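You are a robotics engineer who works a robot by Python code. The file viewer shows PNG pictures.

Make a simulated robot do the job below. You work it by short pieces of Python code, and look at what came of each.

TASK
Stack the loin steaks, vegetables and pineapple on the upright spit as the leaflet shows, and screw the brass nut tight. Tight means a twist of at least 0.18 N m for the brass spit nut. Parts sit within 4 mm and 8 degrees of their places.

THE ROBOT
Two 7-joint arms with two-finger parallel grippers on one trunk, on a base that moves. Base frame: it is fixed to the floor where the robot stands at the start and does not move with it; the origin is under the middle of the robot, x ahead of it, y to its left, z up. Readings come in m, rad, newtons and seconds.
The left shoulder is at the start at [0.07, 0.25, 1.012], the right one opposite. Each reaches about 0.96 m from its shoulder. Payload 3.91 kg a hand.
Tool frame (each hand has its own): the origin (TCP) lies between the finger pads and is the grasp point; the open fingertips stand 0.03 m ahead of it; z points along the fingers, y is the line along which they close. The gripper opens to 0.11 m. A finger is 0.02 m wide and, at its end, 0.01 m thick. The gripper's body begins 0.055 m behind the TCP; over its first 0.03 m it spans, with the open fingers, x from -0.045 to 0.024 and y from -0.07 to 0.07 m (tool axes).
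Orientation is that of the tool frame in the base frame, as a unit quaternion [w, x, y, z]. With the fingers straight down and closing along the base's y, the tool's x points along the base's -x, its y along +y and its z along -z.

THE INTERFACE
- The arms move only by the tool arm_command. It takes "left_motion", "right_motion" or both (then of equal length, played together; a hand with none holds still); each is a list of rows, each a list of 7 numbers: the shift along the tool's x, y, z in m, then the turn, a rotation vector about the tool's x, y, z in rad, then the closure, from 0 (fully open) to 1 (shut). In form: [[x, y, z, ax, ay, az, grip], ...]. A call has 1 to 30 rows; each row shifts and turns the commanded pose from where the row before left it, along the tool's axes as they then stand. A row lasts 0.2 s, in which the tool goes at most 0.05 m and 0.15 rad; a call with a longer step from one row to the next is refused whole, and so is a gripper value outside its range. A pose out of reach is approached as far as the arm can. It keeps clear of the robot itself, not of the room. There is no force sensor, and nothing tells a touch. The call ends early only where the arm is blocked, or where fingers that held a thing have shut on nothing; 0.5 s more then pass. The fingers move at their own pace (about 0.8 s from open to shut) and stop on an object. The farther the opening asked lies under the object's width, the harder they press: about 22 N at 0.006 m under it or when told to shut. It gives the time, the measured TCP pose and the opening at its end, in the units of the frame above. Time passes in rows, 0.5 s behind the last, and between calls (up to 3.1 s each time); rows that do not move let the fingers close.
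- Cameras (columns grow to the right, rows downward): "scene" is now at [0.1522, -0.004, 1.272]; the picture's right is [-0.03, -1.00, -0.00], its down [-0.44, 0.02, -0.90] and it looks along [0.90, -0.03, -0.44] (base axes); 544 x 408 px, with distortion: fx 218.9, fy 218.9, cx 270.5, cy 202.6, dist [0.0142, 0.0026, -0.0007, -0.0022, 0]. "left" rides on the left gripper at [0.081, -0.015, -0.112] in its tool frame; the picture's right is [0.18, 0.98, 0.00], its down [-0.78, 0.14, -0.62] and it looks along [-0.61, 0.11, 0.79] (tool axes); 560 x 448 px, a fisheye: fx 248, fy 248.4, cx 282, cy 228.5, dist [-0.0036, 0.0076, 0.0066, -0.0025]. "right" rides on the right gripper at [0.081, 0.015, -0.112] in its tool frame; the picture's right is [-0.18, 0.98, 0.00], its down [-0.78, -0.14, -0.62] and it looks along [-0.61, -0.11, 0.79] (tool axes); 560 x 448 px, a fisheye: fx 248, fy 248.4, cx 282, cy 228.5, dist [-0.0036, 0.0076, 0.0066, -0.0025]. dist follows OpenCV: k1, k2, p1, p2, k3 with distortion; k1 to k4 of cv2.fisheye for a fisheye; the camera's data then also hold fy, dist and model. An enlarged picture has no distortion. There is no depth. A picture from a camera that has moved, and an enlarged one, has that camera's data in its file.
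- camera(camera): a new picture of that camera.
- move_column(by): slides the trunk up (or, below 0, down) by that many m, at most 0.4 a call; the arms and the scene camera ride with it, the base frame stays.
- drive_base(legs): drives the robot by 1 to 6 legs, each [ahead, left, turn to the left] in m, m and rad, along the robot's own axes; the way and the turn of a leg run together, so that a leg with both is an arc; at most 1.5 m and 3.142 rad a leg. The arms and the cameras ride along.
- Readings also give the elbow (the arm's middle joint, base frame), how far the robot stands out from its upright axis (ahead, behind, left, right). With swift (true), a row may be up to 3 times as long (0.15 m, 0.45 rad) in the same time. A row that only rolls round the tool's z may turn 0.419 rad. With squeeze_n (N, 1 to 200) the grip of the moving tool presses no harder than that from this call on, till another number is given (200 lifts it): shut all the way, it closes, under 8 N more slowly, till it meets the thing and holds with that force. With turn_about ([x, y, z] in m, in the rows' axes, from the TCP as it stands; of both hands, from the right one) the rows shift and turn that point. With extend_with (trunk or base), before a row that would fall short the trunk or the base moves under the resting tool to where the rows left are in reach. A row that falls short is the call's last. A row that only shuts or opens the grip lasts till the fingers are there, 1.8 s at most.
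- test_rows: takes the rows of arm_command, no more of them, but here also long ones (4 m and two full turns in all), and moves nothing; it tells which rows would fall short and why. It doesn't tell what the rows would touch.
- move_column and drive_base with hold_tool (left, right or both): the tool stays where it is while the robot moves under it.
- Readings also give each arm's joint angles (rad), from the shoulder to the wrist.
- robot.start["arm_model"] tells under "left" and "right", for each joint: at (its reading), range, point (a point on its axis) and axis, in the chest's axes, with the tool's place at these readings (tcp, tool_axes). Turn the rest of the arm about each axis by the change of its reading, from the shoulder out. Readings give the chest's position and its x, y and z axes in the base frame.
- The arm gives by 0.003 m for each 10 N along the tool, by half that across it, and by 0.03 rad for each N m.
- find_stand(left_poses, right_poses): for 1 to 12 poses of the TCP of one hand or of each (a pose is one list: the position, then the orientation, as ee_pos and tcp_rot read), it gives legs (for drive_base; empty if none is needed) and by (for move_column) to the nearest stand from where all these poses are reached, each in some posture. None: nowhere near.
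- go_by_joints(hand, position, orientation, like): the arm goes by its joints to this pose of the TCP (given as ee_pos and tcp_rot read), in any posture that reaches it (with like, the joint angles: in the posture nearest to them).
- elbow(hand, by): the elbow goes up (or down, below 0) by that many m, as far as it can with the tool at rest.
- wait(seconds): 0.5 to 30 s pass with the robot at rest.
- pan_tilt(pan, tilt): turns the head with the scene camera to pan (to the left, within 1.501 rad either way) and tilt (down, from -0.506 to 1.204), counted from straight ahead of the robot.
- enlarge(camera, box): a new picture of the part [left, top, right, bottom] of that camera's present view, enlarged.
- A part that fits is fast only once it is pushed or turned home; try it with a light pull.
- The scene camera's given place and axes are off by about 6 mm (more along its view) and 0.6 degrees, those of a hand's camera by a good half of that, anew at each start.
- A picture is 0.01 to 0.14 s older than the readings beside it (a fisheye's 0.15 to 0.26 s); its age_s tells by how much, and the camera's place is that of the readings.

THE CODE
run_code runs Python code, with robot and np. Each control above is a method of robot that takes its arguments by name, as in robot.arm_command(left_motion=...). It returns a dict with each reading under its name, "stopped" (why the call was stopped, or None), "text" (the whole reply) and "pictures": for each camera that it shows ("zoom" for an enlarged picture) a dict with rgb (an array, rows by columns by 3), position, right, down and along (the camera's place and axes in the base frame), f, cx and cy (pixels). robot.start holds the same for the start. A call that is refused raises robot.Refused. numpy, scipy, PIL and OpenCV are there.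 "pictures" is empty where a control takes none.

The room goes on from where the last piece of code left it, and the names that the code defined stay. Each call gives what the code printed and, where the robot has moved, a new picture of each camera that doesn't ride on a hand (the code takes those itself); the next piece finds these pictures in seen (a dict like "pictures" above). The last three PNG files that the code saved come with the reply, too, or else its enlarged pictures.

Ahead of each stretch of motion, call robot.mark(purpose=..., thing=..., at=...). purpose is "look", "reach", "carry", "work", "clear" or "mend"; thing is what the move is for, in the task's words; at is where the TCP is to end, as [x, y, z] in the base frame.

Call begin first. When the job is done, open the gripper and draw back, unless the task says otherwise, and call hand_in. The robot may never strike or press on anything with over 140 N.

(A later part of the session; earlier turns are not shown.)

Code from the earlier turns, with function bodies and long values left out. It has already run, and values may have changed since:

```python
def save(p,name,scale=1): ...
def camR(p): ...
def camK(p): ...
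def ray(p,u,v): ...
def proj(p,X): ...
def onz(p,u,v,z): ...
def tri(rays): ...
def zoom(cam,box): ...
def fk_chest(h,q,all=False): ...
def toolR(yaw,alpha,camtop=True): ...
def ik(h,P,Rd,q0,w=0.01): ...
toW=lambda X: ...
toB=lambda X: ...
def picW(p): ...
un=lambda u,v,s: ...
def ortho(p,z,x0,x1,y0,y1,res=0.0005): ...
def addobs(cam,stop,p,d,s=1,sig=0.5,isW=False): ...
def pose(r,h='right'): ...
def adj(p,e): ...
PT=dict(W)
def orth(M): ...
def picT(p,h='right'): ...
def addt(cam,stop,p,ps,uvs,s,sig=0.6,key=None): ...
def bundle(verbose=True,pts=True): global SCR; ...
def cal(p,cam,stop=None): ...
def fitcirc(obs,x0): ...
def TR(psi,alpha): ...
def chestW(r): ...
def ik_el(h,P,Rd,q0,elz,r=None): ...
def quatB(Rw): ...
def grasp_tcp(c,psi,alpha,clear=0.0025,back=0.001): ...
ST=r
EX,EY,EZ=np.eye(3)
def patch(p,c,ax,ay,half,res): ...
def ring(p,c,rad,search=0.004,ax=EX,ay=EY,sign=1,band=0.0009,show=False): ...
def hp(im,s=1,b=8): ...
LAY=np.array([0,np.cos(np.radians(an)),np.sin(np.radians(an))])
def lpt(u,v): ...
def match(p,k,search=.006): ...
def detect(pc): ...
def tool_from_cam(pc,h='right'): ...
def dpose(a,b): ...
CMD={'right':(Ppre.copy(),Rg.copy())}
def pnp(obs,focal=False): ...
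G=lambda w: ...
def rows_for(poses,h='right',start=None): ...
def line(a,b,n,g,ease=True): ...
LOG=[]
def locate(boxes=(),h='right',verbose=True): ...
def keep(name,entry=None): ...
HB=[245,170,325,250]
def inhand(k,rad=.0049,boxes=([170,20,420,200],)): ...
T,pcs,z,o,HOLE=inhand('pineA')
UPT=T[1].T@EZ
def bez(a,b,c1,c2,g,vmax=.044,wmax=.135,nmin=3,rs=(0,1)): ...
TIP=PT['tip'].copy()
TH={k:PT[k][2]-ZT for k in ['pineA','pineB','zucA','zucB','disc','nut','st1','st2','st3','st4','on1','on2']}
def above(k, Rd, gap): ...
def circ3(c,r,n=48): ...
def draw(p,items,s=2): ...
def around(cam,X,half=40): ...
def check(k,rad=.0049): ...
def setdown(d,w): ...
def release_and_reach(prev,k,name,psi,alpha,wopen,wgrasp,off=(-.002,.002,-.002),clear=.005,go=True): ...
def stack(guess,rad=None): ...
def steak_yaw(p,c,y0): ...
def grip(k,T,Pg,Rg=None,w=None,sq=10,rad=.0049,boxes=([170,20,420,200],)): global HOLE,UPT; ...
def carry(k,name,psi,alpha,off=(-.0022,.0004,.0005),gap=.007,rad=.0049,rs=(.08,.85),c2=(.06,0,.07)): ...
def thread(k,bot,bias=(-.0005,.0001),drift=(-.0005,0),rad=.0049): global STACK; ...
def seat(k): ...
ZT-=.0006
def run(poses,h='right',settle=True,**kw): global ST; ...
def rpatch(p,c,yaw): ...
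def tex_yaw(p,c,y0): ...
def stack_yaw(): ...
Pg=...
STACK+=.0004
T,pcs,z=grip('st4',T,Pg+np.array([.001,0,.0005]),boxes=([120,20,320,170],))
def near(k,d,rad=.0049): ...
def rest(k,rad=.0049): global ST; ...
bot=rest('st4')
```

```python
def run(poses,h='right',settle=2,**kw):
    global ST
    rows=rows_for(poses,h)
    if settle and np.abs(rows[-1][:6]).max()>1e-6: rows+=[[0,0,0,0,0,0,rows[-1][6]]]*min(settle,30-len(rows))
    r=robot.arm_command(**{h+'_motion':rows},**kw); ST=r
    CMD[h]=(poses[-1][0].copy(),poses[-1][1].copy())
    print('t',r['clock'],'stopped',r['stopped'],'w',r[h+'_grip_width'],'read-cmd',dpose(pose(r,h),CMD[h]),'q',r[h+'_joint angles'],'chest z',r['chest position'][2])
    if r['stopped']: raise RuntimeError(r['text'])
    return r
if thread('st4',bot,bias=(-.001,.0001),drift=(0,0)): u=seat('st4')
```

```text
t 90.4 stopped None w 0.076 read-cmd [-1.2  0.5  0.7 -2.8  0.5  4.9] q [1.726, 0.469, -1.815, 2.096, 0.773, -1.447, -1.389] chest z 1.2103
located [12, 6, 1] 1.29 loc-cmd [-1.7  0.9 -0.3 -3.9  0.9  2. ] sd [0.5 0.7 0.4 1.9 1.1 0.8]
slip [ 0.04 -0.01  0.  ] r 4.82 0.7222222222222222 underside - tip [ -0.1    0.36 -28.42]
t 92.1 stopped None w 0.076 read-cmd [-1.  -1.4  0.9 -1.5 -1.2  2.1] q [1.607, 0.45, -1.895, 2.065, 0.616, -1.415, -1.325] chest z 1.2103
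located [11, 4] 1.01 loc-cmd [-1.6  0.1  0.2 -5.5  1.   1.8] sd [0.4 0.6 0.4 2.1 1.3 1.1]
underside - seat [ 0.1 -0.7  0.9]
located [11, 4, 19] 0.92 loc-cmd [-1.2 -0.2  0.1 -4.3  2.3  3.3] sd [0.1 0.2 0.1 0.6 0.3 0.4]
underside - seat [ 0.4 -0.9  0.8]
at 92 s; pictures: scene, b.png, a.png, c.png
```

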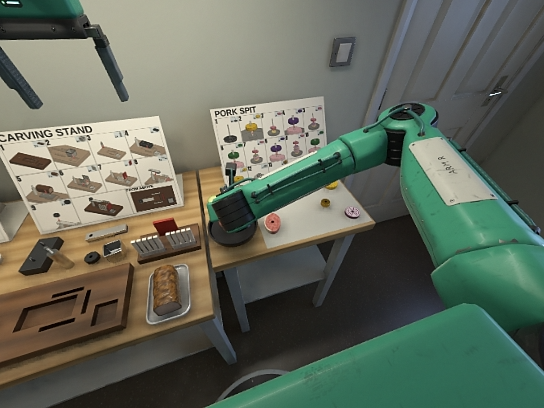

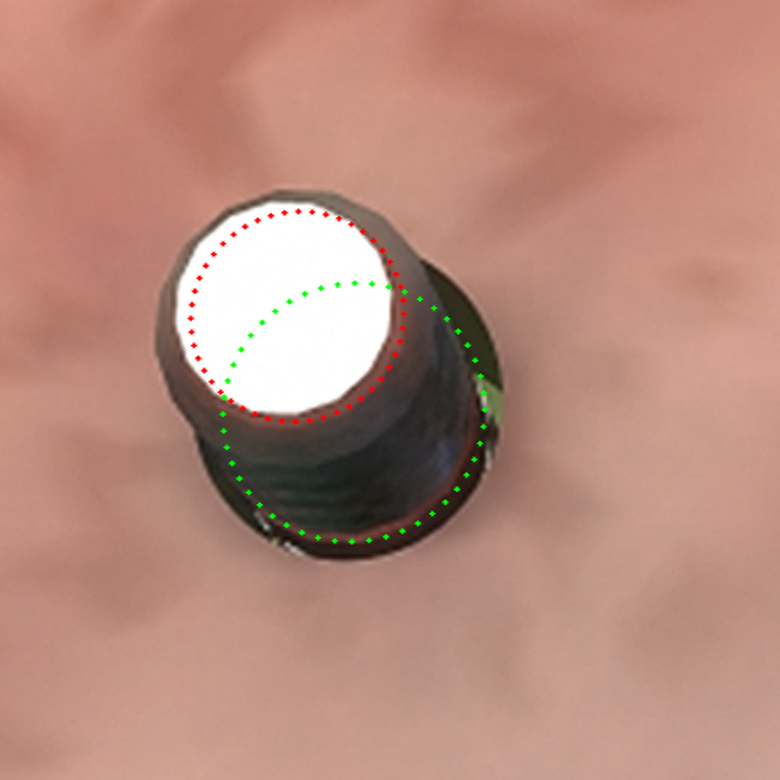

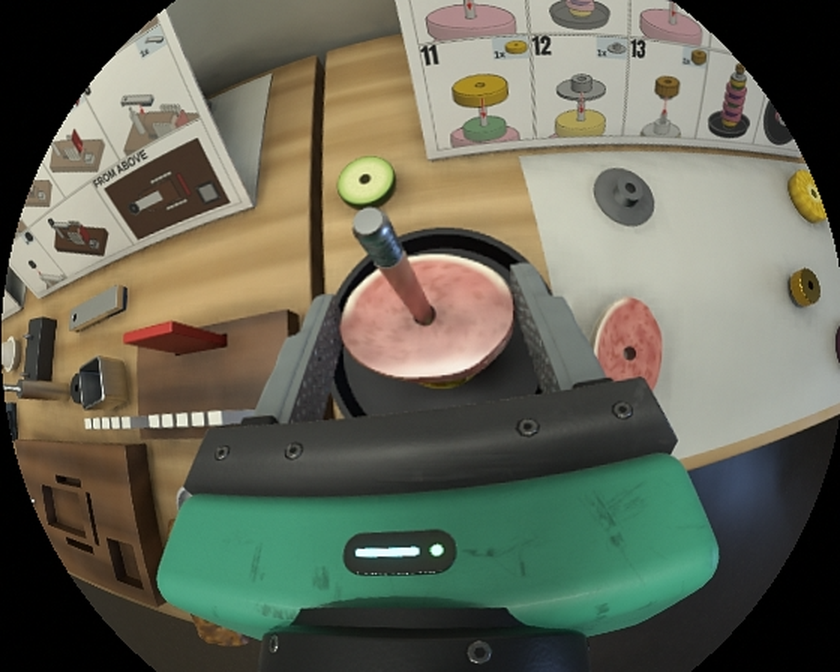

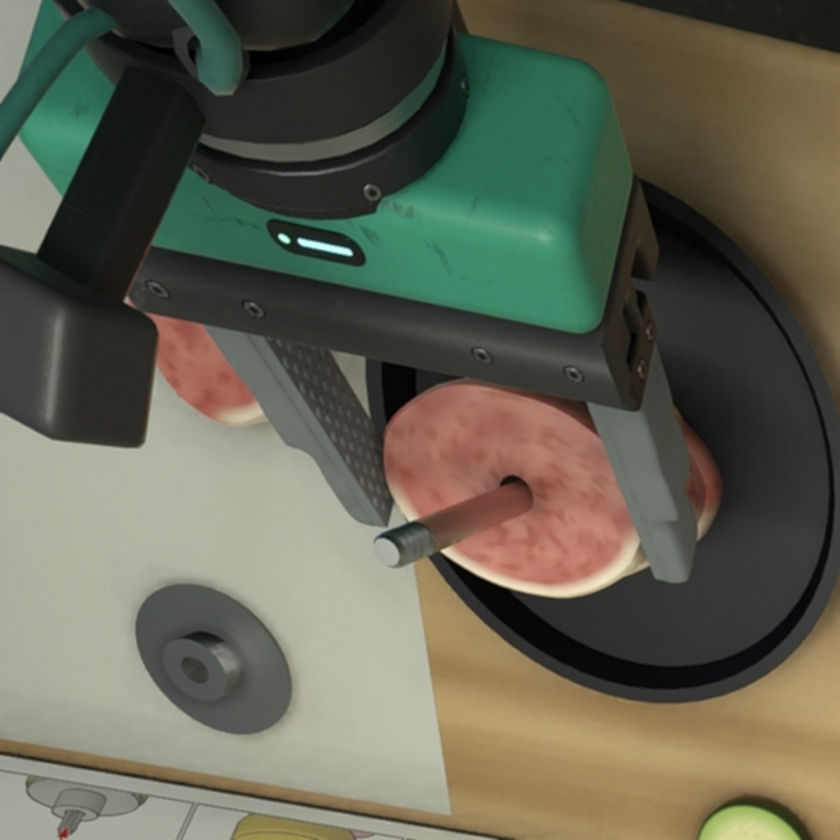

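```python
args=('third loin steak','on2','second onion slice',-12,42,.096,.072)
t=robot.test_rows(right_motion=rows_for(release_and_reach(*args,off=(.001,.0007,-.001),clear=.004,go=False)))['text'];print(t)
if 'every row' in t:
    T,pcs,Pg,Rg=release_and_reach(*args,off=(.001,.0007,-.001),clear=.004)
    save(pcs[0],'a.png',1.5); save(stack(STACK),'b.png'); stack_yaw()
```

```text
every row is in reach
t 92.7 stopped None w 0.096 read-cmd [-1.6 -1.2  1.  -1.5 -1.2  2.1] q [1.607, 0.45, -1.894, 2.065, 0.618, -1.415, -1.325] chest z 1.2103
t 97.3 stopped None w 0.0721 read-cmd [ 0.5  0.5 -1.1 -1.7  0.3 -3.9] q [1.569, 1.421, -2.103, 2.115, 0.44, -0.846, -1.682] chest z 1.21
located [5, 3] 0.71 loc-cmd [ 1.2  0.7 -0.8 -6.1  2.4 -0.7] sd [0.2 0.2 0.3 1.4 1.3 0.5]
tool-goal [ 0.2 -0.   2.2 -6.1  2.4 -0.7]
stack top by hole 0.9629 expected 0.9629 side 0.3 0.7916666666666666
(np.float64(0.2), np.float64(0.81))
steak [-0.3 -1.2 38.6 26. ] yaw -1.7
at 97 s; pictures: scene, a.png, b.png
```

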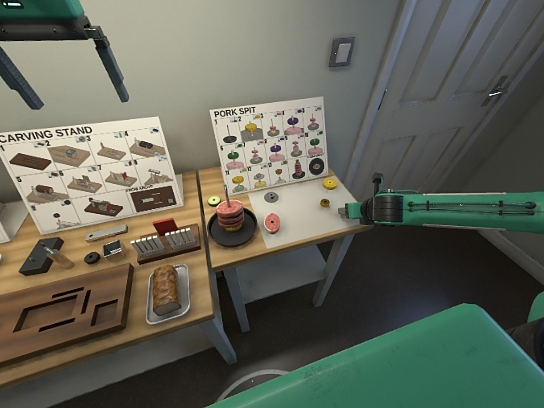

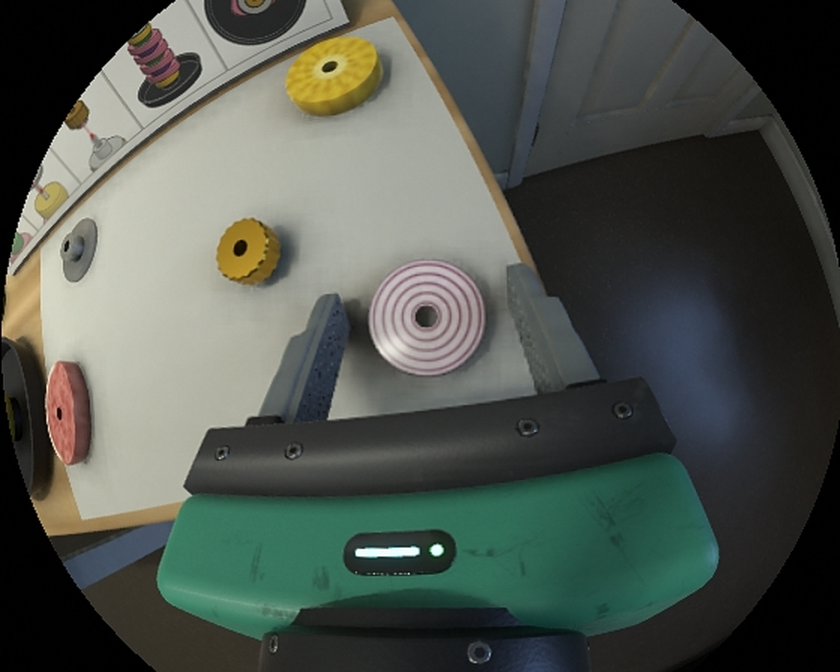

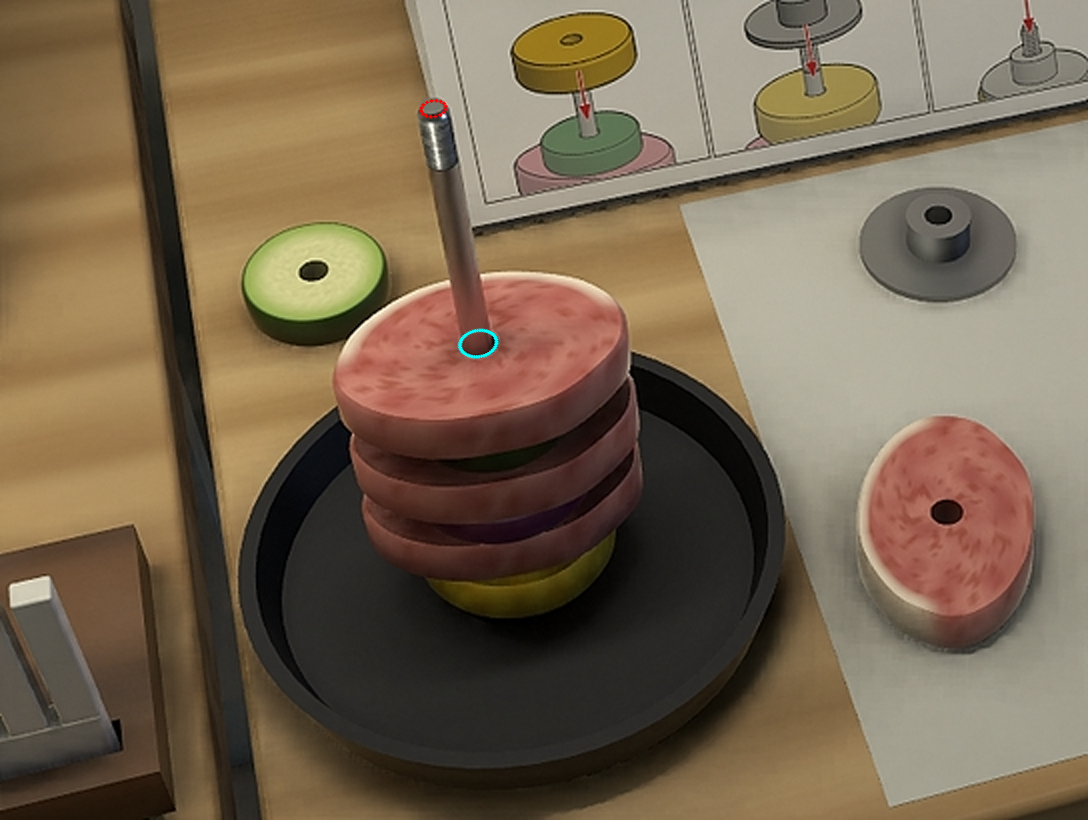

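```python
def carry(k,name,psi,alpha,off=(-.0012,.0004,-.0005),gap=.006,rad=.0049,rs=(.08,.85),c2=(.06,0,.05),c1=(0,0,.17)):
    Rp=TR(psi,alpha); goal=(above(k,Rp,gap)-np.array(off),Rp)
    path=bez(CMD['right'],(goal[0]+EZ*.011,Rp),c1,c2,1.0,rs=rs)+[(goal[0]+EZ*.004,Rp,1.),(goal[0],Rp,1.)]
    t=robot.test_rows(right_motion=rows_for(path))['text']
    if 'every row' not in t: print(t); return
    robot.mark(purpose='carry',thing=name,at=toB(goal[0]-EZ*(gap+TIP[2]-STACK)).tolist())
    run(path)
    T,pcs,z,bot=check(k,rad)
    save(pcs[0],'a.png',1.5);save(draw(z,[(circ3(TIP,.003),(255,0,0)),(circ3(bot,rad),(0,255,255))])[300:820,300:820],'b.png',1.5)
    return bot
T,pcs,z=grip('on2',T,Pg+np.array([.0007,0,.0005]),boxes=([100,0,280,130],))
bot=carry('on2','second onion slice',5,42)
```

```text
t 99.2 stopped None w 0.0496 read-cmd [-0.8  0.2  0.3 -3.1  5.4 -2.1] q [1.564, 1.421, -2.101, 2.11, 0.44, -0.84, -1.681] chest z 1.21
located [3, 6] 0.72 loc-cmd [ 0.   1.4 -0.2 -2.5  6.7 -2.1] sd [0.2 0.2 0.3 1.1 0.6 0.6]
moved [-0.8787  0.3048  0.    ] r 0.00485775073579911 1.0 hole in tool [-0.0058 -0.0002  0.0232]
t 104.1 stopped None w 0.0495 read-cmd [-0.4 -0.9 -0.7 -5.2 -0.4  0.2] q [1.85, 0.501, -1.82, 2.075, 0.981, -1.325, -1.524] chest z 1.2101
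located [16, 7, 1] 1.26 loc-cmd [-0.4  0.1  0.2 -5.7  1.1 -1.4] sd [0.4 0.7 0.4 1.9 1.  0.8]
slip [-0.    0.03  0.  ] r 4.86 1.0 underside - tip [ 0.83 -0.36  6.65]
at 104 s; pictures: scene, a.png, b.png
```

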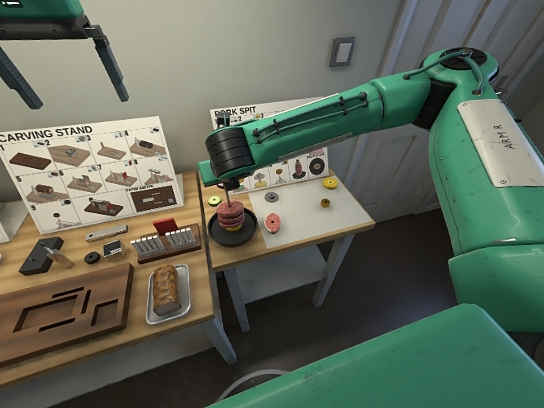

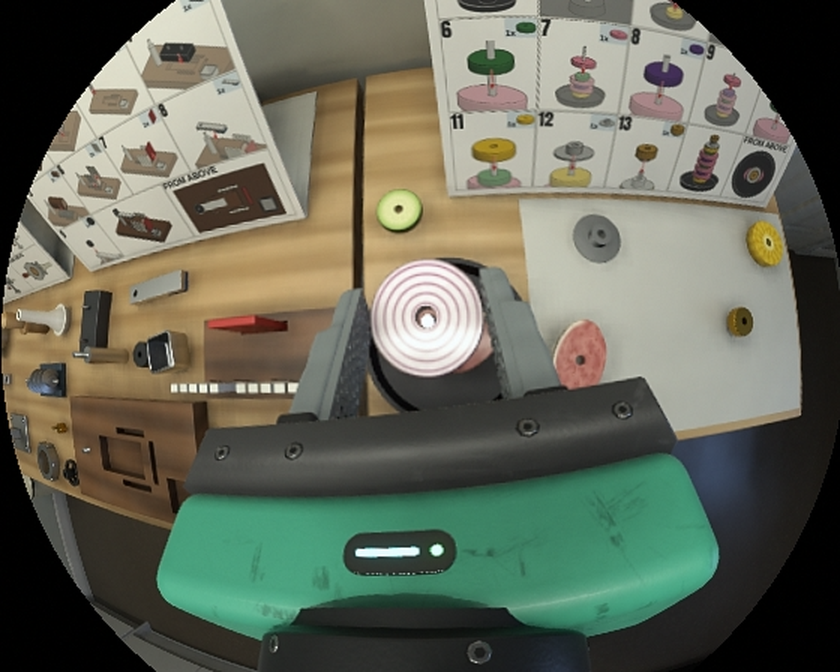

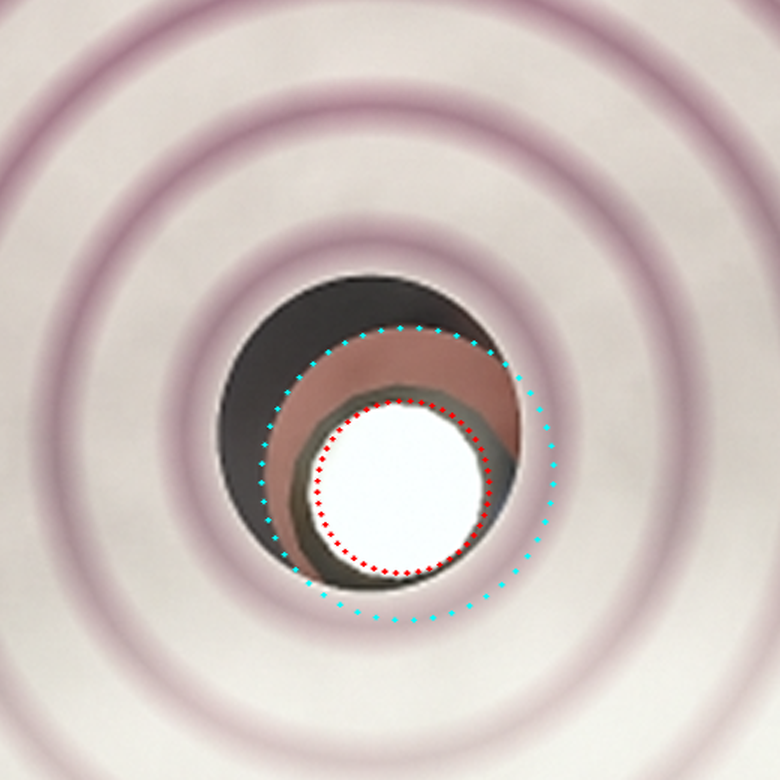

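```python
if thread('on2',bot,bias=(0,-.0001),drift=(0,0)): u=seat('on2')
def box(x0,x1,y0,y1,z0,z1,s=.008):
    g=np.meshgrid(*[np.linspace(a,b,int((b-a)/s)+2) for a,b in ((x0,x1),(y0,y1),(z0,z1))]); return np.stack(g,-1).reshape(-1,3)
def toolpts(w,h='right'):
    sy=1 if h=='right' else -1
    f=np.vstack([box(-.01,.01,w/2,w/2+.01,.005,.03),box(-.01,.01,w/2,w/2+.015,-.055,.005)])
    return np.vstack([f,f*[1,-1,1],box(-.024,.024,-.07,.07,-.1,-.055),box(-.045,-.02,-.03,.03,-.09,-.055),box(-.035,.035,-.035,.035,-.15,-.1),box(-.05,.05,-.05,.05,-.24,-.14,.015),box(.066,.112,sy*.016-.02,sy*.016+.02,-.148,-.102),box(.03,.07,sy*.01-.012,sy*.01+.012,-.135,-.115)])
def clearance(path,h='right',start=None):
    out={}; prev=(*(start or CMD[h]),path[0][2])
    for i,p in enumerate(path):
        for P,R_,g in line(prev,p,3,p[2],False):
            X=P+toolpts(.11*(1-g) if g<1 else ST[h+'_grip_width'],h)@R_.T
            d=X-TIP; r=np.hypot(d[:,0],d[:,1]); re=1/np.hypot(d[:,0]/r/.04,d[:,1]/r/.028)
            c={'rod':np.maximum(r-.004,d[:,2]),'stack':np.maximum(r-re,X[:,2]-STACK),'tray':np.maximum(np.abs(r-.078)-.002,X[:,2]-.879),
               'leaflet':np.maximum.reduce([(X-[0,.789,ZT])@[0,-.866,.5],.722-X[:,0],X[:,2]-1.14]),
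               'rack':np.maximum.reduce([X[:,0]-.612,np.abs(X[:,1]-.64)-.06,X[:,2]-.97])}
            for k,v in c.items():
                if k not in out or v.min()<out[k][0]: out[k]=(round(float(v.min()),4),i)
        prev=p
    return out
def leave_path(k,psi,alpha,wopen,wgrasp,off,clear,first,c1,c2,rs):
    P_,R_=CMD['right']; first=np.array(first); n=max(2,int(np.ceil(np.linalg.norm(first)/.028)))
    Pg,Rg=gtcp(k,psi,alpha,clear); out=(P_+first,R_)
    return [(P_,R_,G(wopen))],[(P_+first*(i/n)**1.4,R_,G(wopen)) for i in range(1,n+1)]+bez(out,(Pg-np.array(off),Rg),c1,c2,G(wgrasp),rs=rs)
def gtcp(k,psi,alpha,clear):
    if alpha==0: return np.r_[PT[k][:2],ZT+clear+.03],TR(psi,0)
    return grasp_tcp(PT[k],psi,alpha,clear=clear)
p1,p2=leave_path('st1',73.4-180,0,.075,.096,(0,.0007,-.001),.004,[.003,-.04,.03],[.05,-.04,.03],[0,0,.13],(.1,.9))
print(len(p2),clearance(p1+p2),clearance(p2[2:],start=p2[1][:2]),robot.test_rows(right_motion=rows_for(p1+p2))['text'])
```

```text
t 105.5 stopped None w 0.0495 read-cmd [-1.  -1.2 -1.2 -5.2 -0.4  0.2] q [1.791, 0.487, -1.855, 2.072, 0.901, -1.312, -1.484] chest z 1.2101
located [12, 5, 1] 1.33 loc-cmd [-1.8  0.5 -0.6 -8.1  0.5 -1.7] sd [0.6 0.8 0.4 2.4 1.3 1.2]
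slip [ 0.06 -0.16  0.  ] r 4.76 0.7361111111111112 underside - tip [ -1.27   0.01 -28.88]
t 107.1 stopped None w 0.0495 read-cmd [ 0.4  0.1 -0.1 -5.2 -0.4  0.2] q [1.698, 0.476, -1.911, 2.054, 0.775, -1.286, -1.435] chest z 1.2101
located [9, 5] 1.07 loc-cmd [-1.   0.7 -0.2 -9.  -0.4 -1.7] sd [0.4 0.6 0.4 2.  1.2 1.1]
underside - seat [0.4 0.3 0.6]
located [9, 5, 16] 1.0 loc-cmd [-0.5  0.5  0.1 -9.5  1.4 -0.3] sd [0.2 0.2 0.2 0.7 0.4 0.5]
underside - seat [0.8 0.1 0.9]
28 {'rod': (0.0188, 11), 'stack': (-0.0038, 0), 'tray': (0.0382, 21), 'leaflet': (0.1053, 28), 'rack': (0.0507, 0)} {'rod': (0.0188, 8), 'stack': (0.014, 12), 'tray': (0.0382, 18), 'leaflet': (0.1053, 25), 'rack': (0.0527, 0)} every row is in reach
at 107 s; pictures: scene, b.png, a.png, c.png
```

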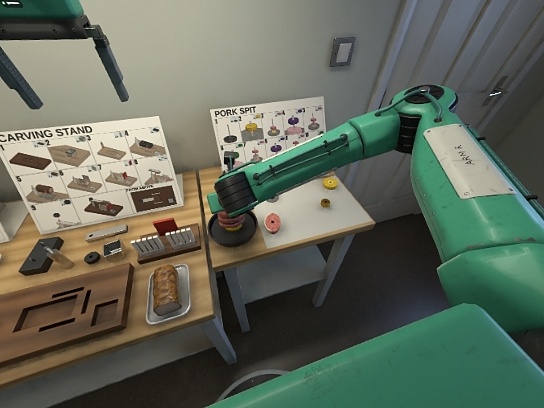

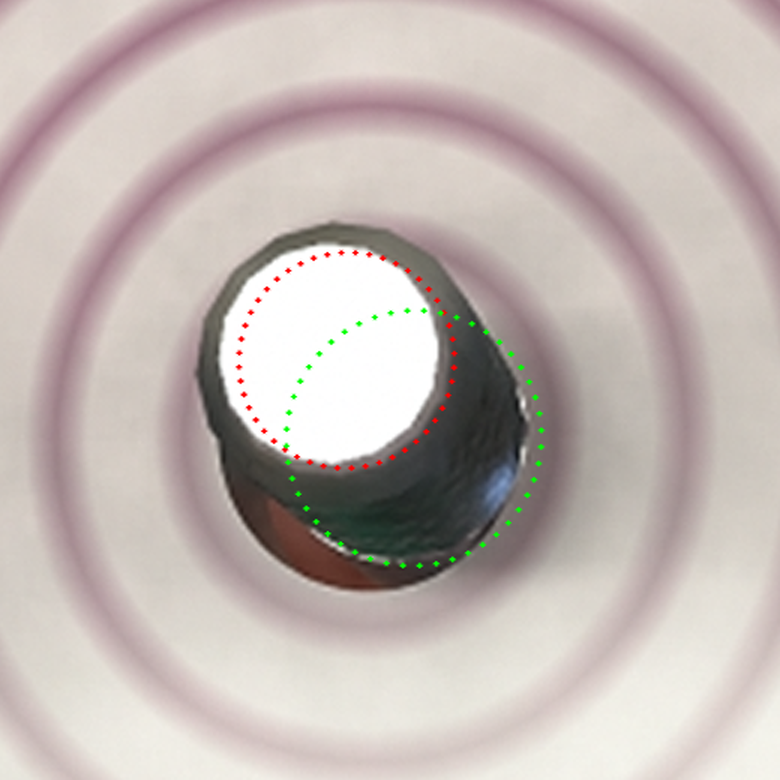

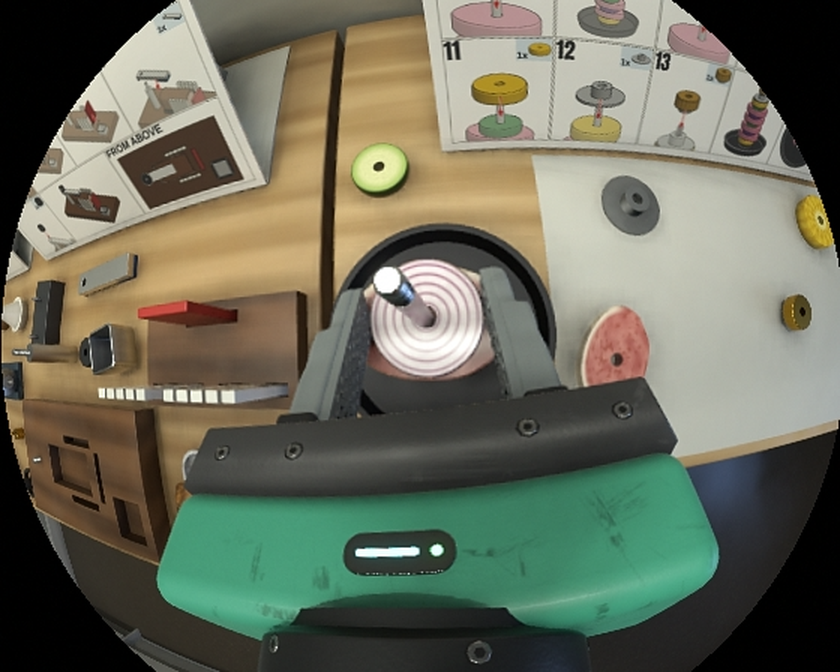

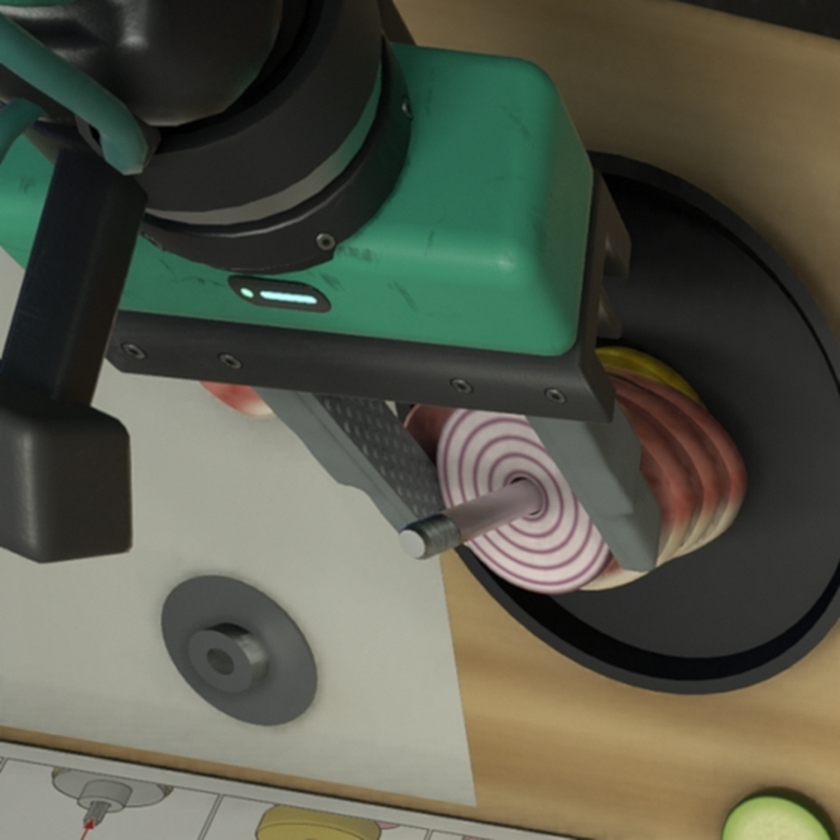

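```python
def autoboxes(h='right',groups=(['L02a','L02b','L12a','L12b','L22a','L01b','L11b'],['L22b','L32a','L32b','L42a','L42b','L31b'])):
    p=cal(robot.camera(camera=h)['pictures'][h],h); out=[]
    for g in groups:
        uv=proj(p,[PT[k] for k in g]); uv=uv[(uv[:,0]>20)&(uv[:,0]<540)&(uv[:,1]>15)&(uv[:,1]<400)]
        if len(uv)>=2:
            a=np.maximum(uv.min(0)-20,0);b=np.minimum(uv.max(0)+20,[559,447]); out.append([*a,*b])
    return out
def go(prev,name,k,psi,alpha,p1,p2,clear=.0025):
    robot.mark(purpose='clear',thing=prev,at=toB(p1[-1][0]).tolist()); run(p1)
    Pg,Rg=gtcp(k,psi,alpha,clear)
    robot.mark(purpose='reach',thing=name,at=toB(Pg).tolist())
    if len(p2)>30: run(p2[:3],settle=0); p2=p2[3:]
    run(p2)
    T,pcs,x=locate(autoboxes()); print('tool-goal',dpose(T,(Pg,Rg)))
    save(pcs[0],'a.png',1.5)
    return T,pcs,Pg,Rg
p1,p2=leave_path('st1',73.4-180,0,.075,.096,(0,.0007,-.001),.0045,[.003,-.04,.03],[.075,-.04,.03],[.005,-.005,.125],(.08,.92))
c=clearance(p2[2:],start=p2[1][:2]);print(len(p2),c)
assert min(v[0] for v in c.values())>.014
T,pcs,Pg,Rg=go('second onion slice','fourth loin steak','st1',73.4-180,0,p1,p2)
save(stack(STACK,.025),'b.png')
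```

```text
27 {'rod': (0.0211, 7), 'stack': (0.0185, 11), 'tray': (0.0395, 17), 'leaflet': (0.1055, 24), 'rack': (0.0529, 0)}
t 107.7 stopped None w 0.0751 read-cmd [ 0.8 -0.2 -0.2  1.7 -5.1 -0.9] q [1.698, 0.476, -1.915, 2.058, 0.764, -1.292, -1.429] chest z 1.2101
t 113.6 stopped None w 0.0964 read-cmd [ 1.   1.1  1.4 -1.5 -2.4  0.9] q [1.388, 0.7, -1.655, 1.773, 1.389, -1.405, -0.19] chest z 1.2098
located [6, 7] 0.9 loc-cmd [ 1.4  1.   0.2 -4.4 -0.5  1.9] sd [0.3 0.2 0.5 0.4 2.2 0.5]
tool-goal [ 1.4  0.3  3.2 -4.4 -0.5  1.9]
stack top by hole 0.9752 expected 0.9738 side 0.7 0.7916666666666666
at 114 s; pictures: scene, a.png, b.png
```

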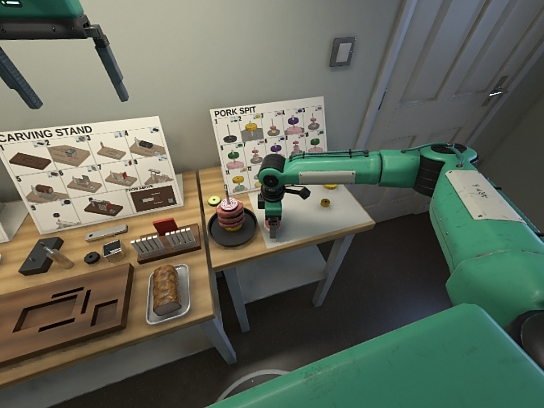

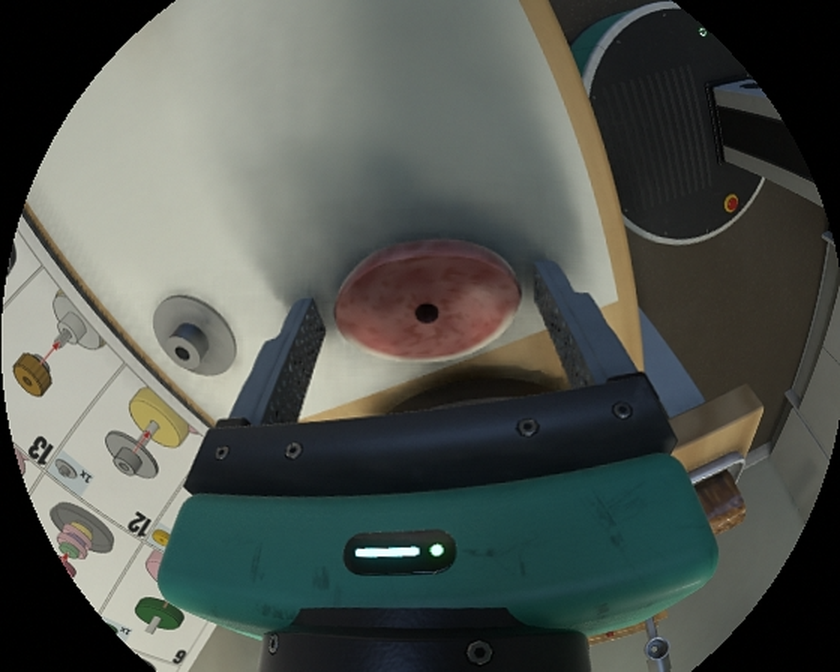

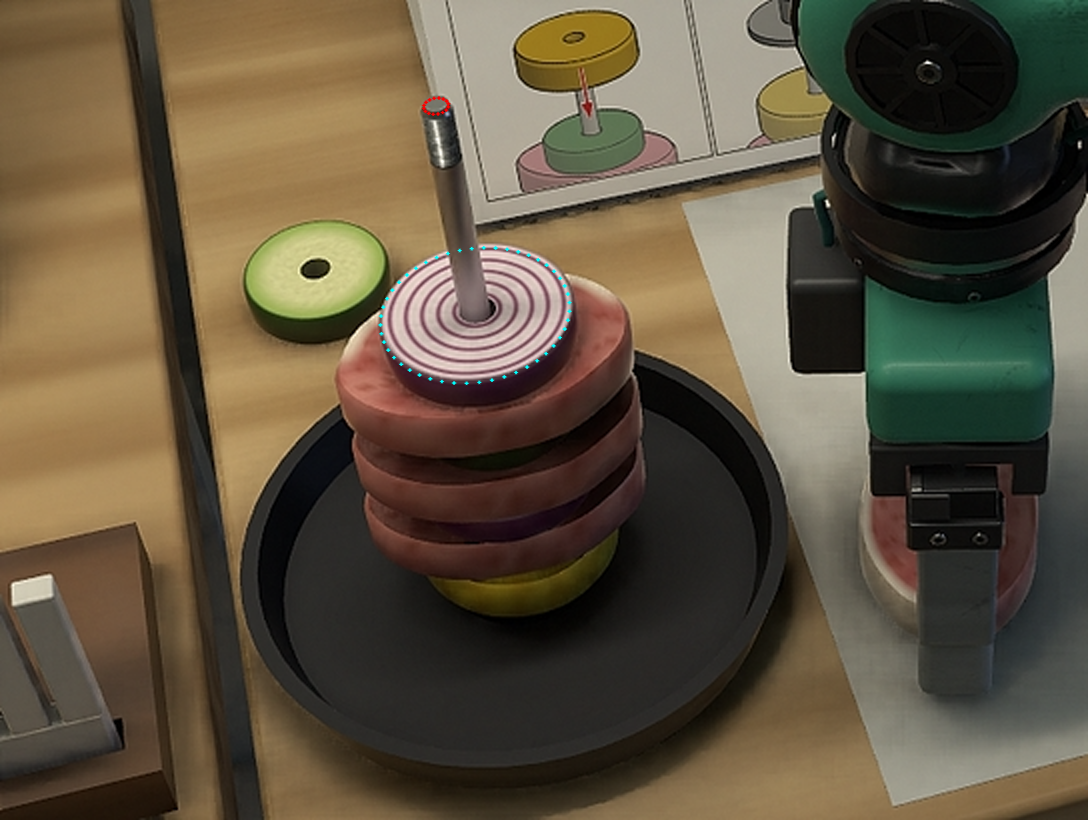

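```python
T,pcs,z=grip('st1',T,Pg+np.array([.0005,0,.0005]),boxes=autoboxes())
y=tex_yaw(pcs[0],T[0]+T[1]@HOLE,73.4);print(y); steak_yaw(pcs[0],T[0]+T[1]@HOLE,73.4)
def check(k,rad=.0049):
    T,pcs,x=locate(autoboxes())
    z=adj(cal(zoom('right',HB),'right'),x)
    Hc=T[0]+T[1]@HOLE; o=ring(z,Hc,rad,search=.002)
    bot=o['C']-T[1]@UPT*TH[k]
    print('slip',((o['C']-Hc)*1000).round(2),'r',round(o['r']*1000,2),o['inl'],'underside - tip',((bot-TIP)*1000).round(2))
    return T,pcs,z,bot
Rp=TR(-180,0); goal=above('st1',Rp,.017)
path=bez(CMD['right'],(goal,Rp),[0,0,.22],[.1,0,.04],1.0,rs=(.1,.95));print(len(path),clearance(path))
print(robot.test_rows(right_motion=rows_for(path))['text'])
```

```text
t 115.2 stopped None w 0.0766 read-cmd [ 0.5 -1.4  1.5 -1.5 -2.4  0.9] q [1.384, 0.696, -1.656, 1.773, 1.382, -1.401, -0.185] chest z 1.2099
located [4, 6] 0.51 loc-cmd [ 0.6  0.3  1.  -3.3 -1.8  0.7] sd [0.4 0.3 0.6 0.8 2.4 1.1]
moved [-1.4183 -0.0716  0.    ] r 0.004918271936097045 1.0 hole in tool [-0.0014 -0.0003  0.0179]
(np.float64(72.9), np.float64(0.77))
steak [ 0.7  0.1 38.7 25.9] yaw 71.2
15 {'rod': (0.0249, 13), 'stack': (0.0402, 3), 'tray': (0.036, 3), 'leaflet': (0.1142, 0), 'rack': (0.0981, 14)}
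every row is in reach
at 115 s; pictures: scene, 318_zoom.png, 319_zoom.png
```

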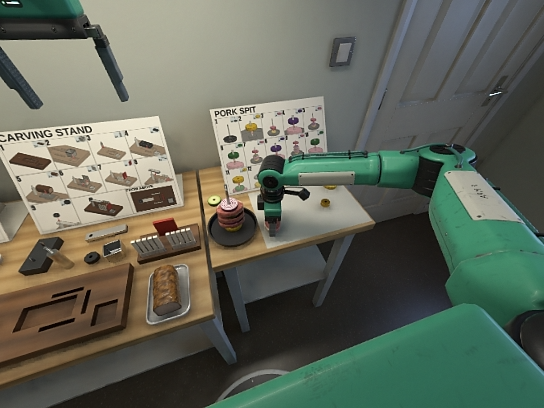

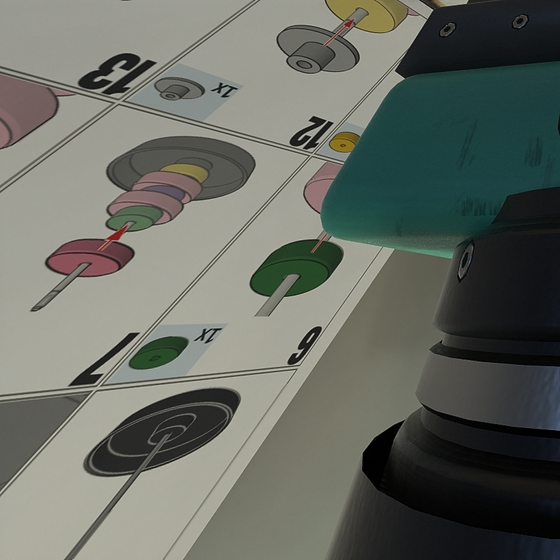

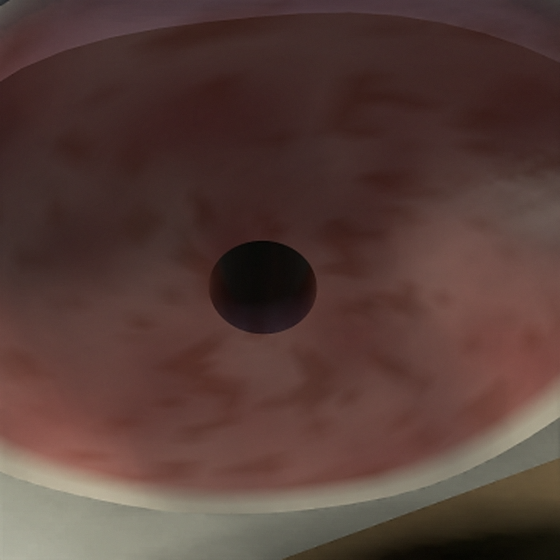

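```python
def other(cam,X,half=35):
    if cam=='scene': bx=[[205,95,335,195],[215,150,290,205]]
    else: bx=[[60,150,200,250],[90,90,220,190]]
    _,ps,x=locate(bx,h=cam,verbose=False)
    return adj(cal(around(cam,X,half),cam),x)
def cross(k,bot,rad=.0049):
    top=bot+EZ*TH[k]; ims=[]
    for cam in ('scene','left'):
        p=other(cam,top); o=ring(p,top,rad,search=.003)
        print(cam,[len(o_[1]) for o_ in LOG[-1][6]] if cam=='left' else '','hole - axis',((o['C']-TIP)*1000).round(2)[:2],'r',round(o['r']*1000,2),round(o['inl'],2))
        ims.append(draw(p,[(circ3(top,rad,20),(0,255,255)),(TIP-np.outer(np.arange(0,.08,.004),EZ),(255,0,0))],2))
    a,b=ims; save(np.hstack([a[:,200:900],b[150:150+a.shape[0],200:900]]),'c.png')
bot=carry('st1','fourth loin steak',-179.5,0,off=(0,.0005,0),c1=(0,0,.22),c2=(.1,0,.04),rs=(.1,.95))
cross('st1',bot)
```

```text
t 119.4 stopped None w 0.0761 read-cmd [ 0.4  0.8 -1.5 -1.6 -3.7  2.4] q [1.67, 0.405, -1.529, 1.618, 1.663, -1.649, 1.206] chest z 1.21
located [0, 0, 5] 0.46 loc-cmd [-1.4  1.1  2.  -7.8 -0.3  3.2] sd [0.8 1.  1.1 1.6 2.3 1.2]
slip [0.01 0.03 0.  ] r 4.89 0.9583333333333334 underside - tip [-1.32  0.45  7.97]
scene  hole - axis [-1.33 -1.64] r 4.78 1.0
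left [0, 8, 5] hole - axis [-1.67 -0.27] r 5.01 0.58
at 119 s; pictures: scene, a.png, b.png, c.png
```

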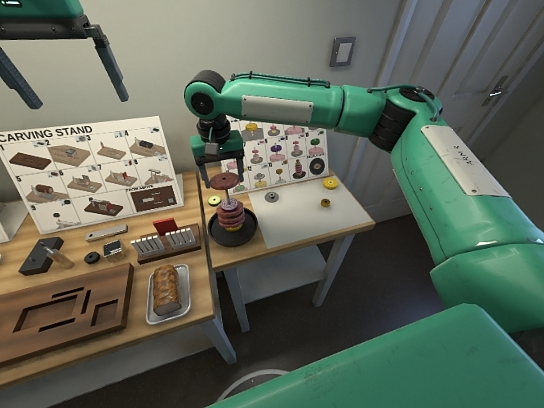

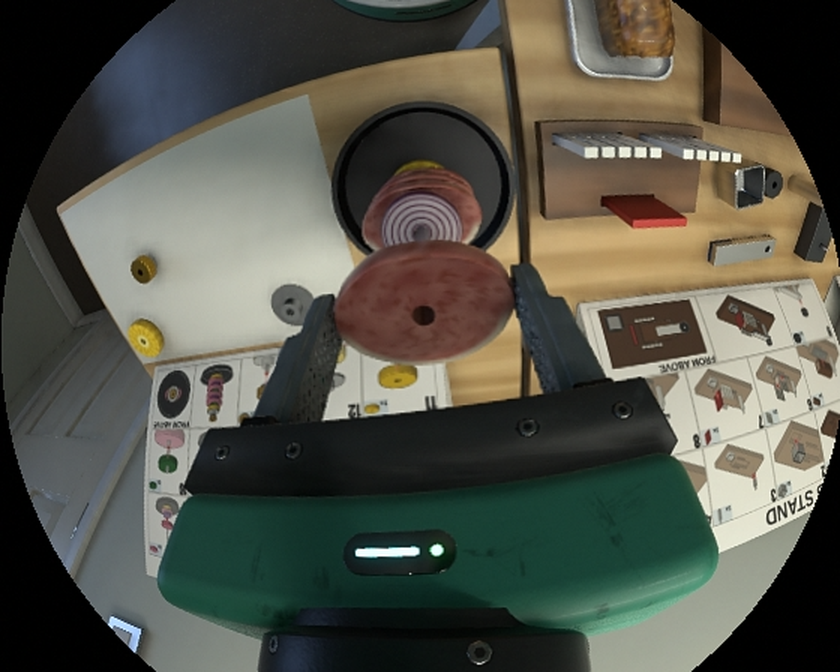

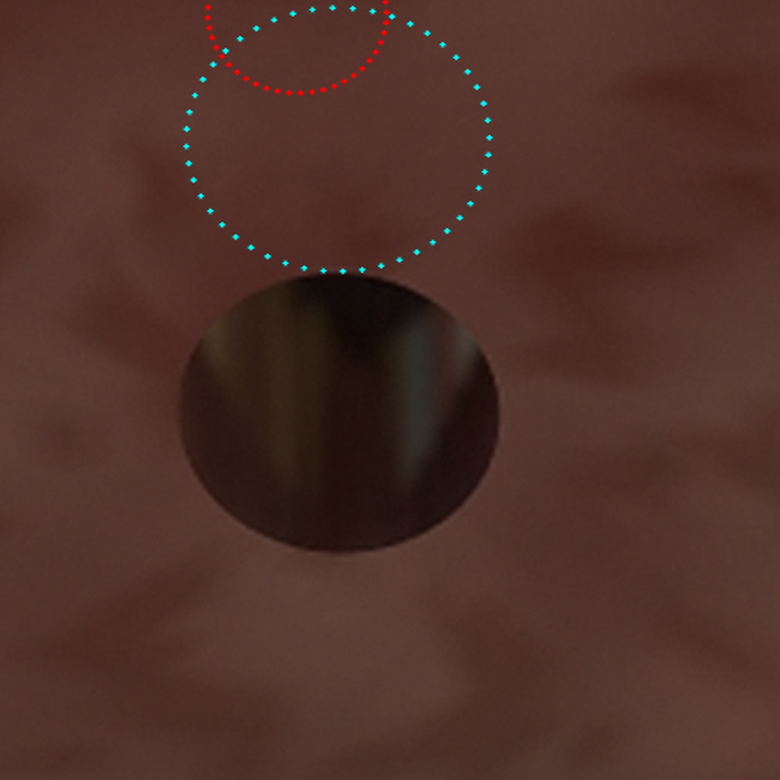

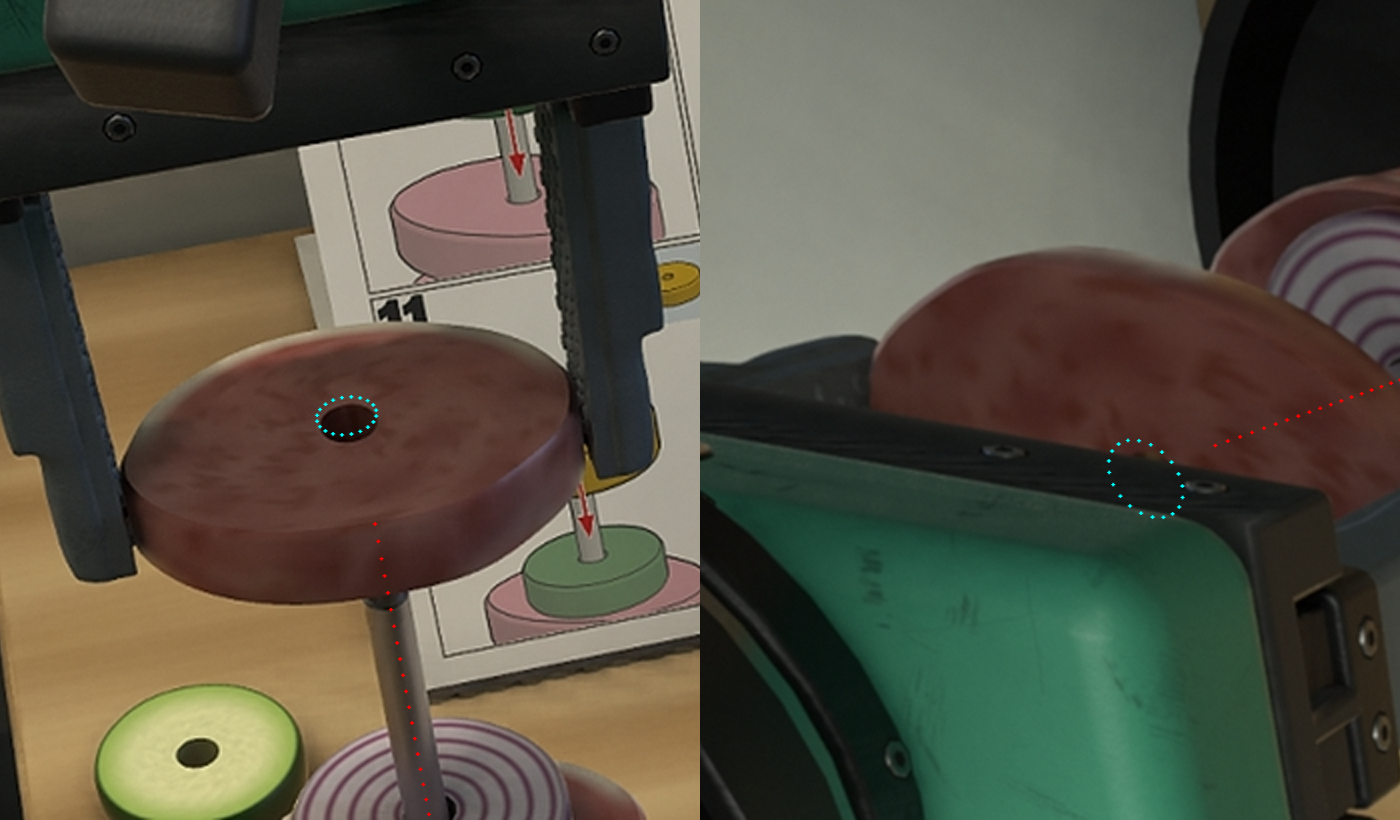

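```python
_,ps,xs=locate([[205,95,335,195],[255,160,370,250]],h='scene')
sc1=adj(cal(zoom('scene',[60,130,190,235]),'scene'),xs); sc2=adj(cal(zoom('scene',[60,220,215,340]),'scene'),xs); sc3=ps[2]
def relocated(e):
    x=pnp(e[6])[0]; return adj(e[6][0][0],x)
tops=[relocated(e) for e in LOG if e[0]=='right' and sum(len(o[1]) for o in e[6])>=26]
print(len(tops))
best=[]
for n0 in np.arange(.74,.82,.002):
    c=np.array([.47,n0,ZT])+LAY*.08
    a=hp(patch(sc1,c,EX,LAY,.06,.001)[0],1.5);b=hp(patch(tops[0],c,EX,LAY,.06,.001)[0],1.5)
    best.append((np.corrcoef(a.ravel(),b.ravel())[0,1],n0))
print(max(best)); n1=max(best)[1]
c=np.array([.45,n1,ZT])+LAY*.12
_,pl,xl=locate([[60,150,200,250],[90,90,220,190]],h='left')
lf=adj(cal(zoom('left',[230,10,400,180]),'left'),xl)
ims=[patch(sc1,c,EX,LAY,.15,.0005)[0],patch(tops[0],c,EX,LAY,.15,.0005)[0],patch(lf,np.array([.5,.58,.88]),EX,EY,.15,.0005)[0],patch(tops[0],np.array([.5,.58,.88]),EX,EY,.15,.0005)[0]]
save(np.vstack([np.hstack(ims[:2]),np.hstack(ims[2:])]),'a.png')
```

```text
scene [0, 17, 7] 0.35 [-0.4 -0.7  0.3 -0.7  0.7 -0.3]
11
(np.float64(0.9760718292005426), np.float64(0.782))
located [0, 8, 5] 1.37 loc-cmd  sd [1.1 2.1 0.9 2.8 2.2 1.8]
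at 119 s; pictures: a.png
```

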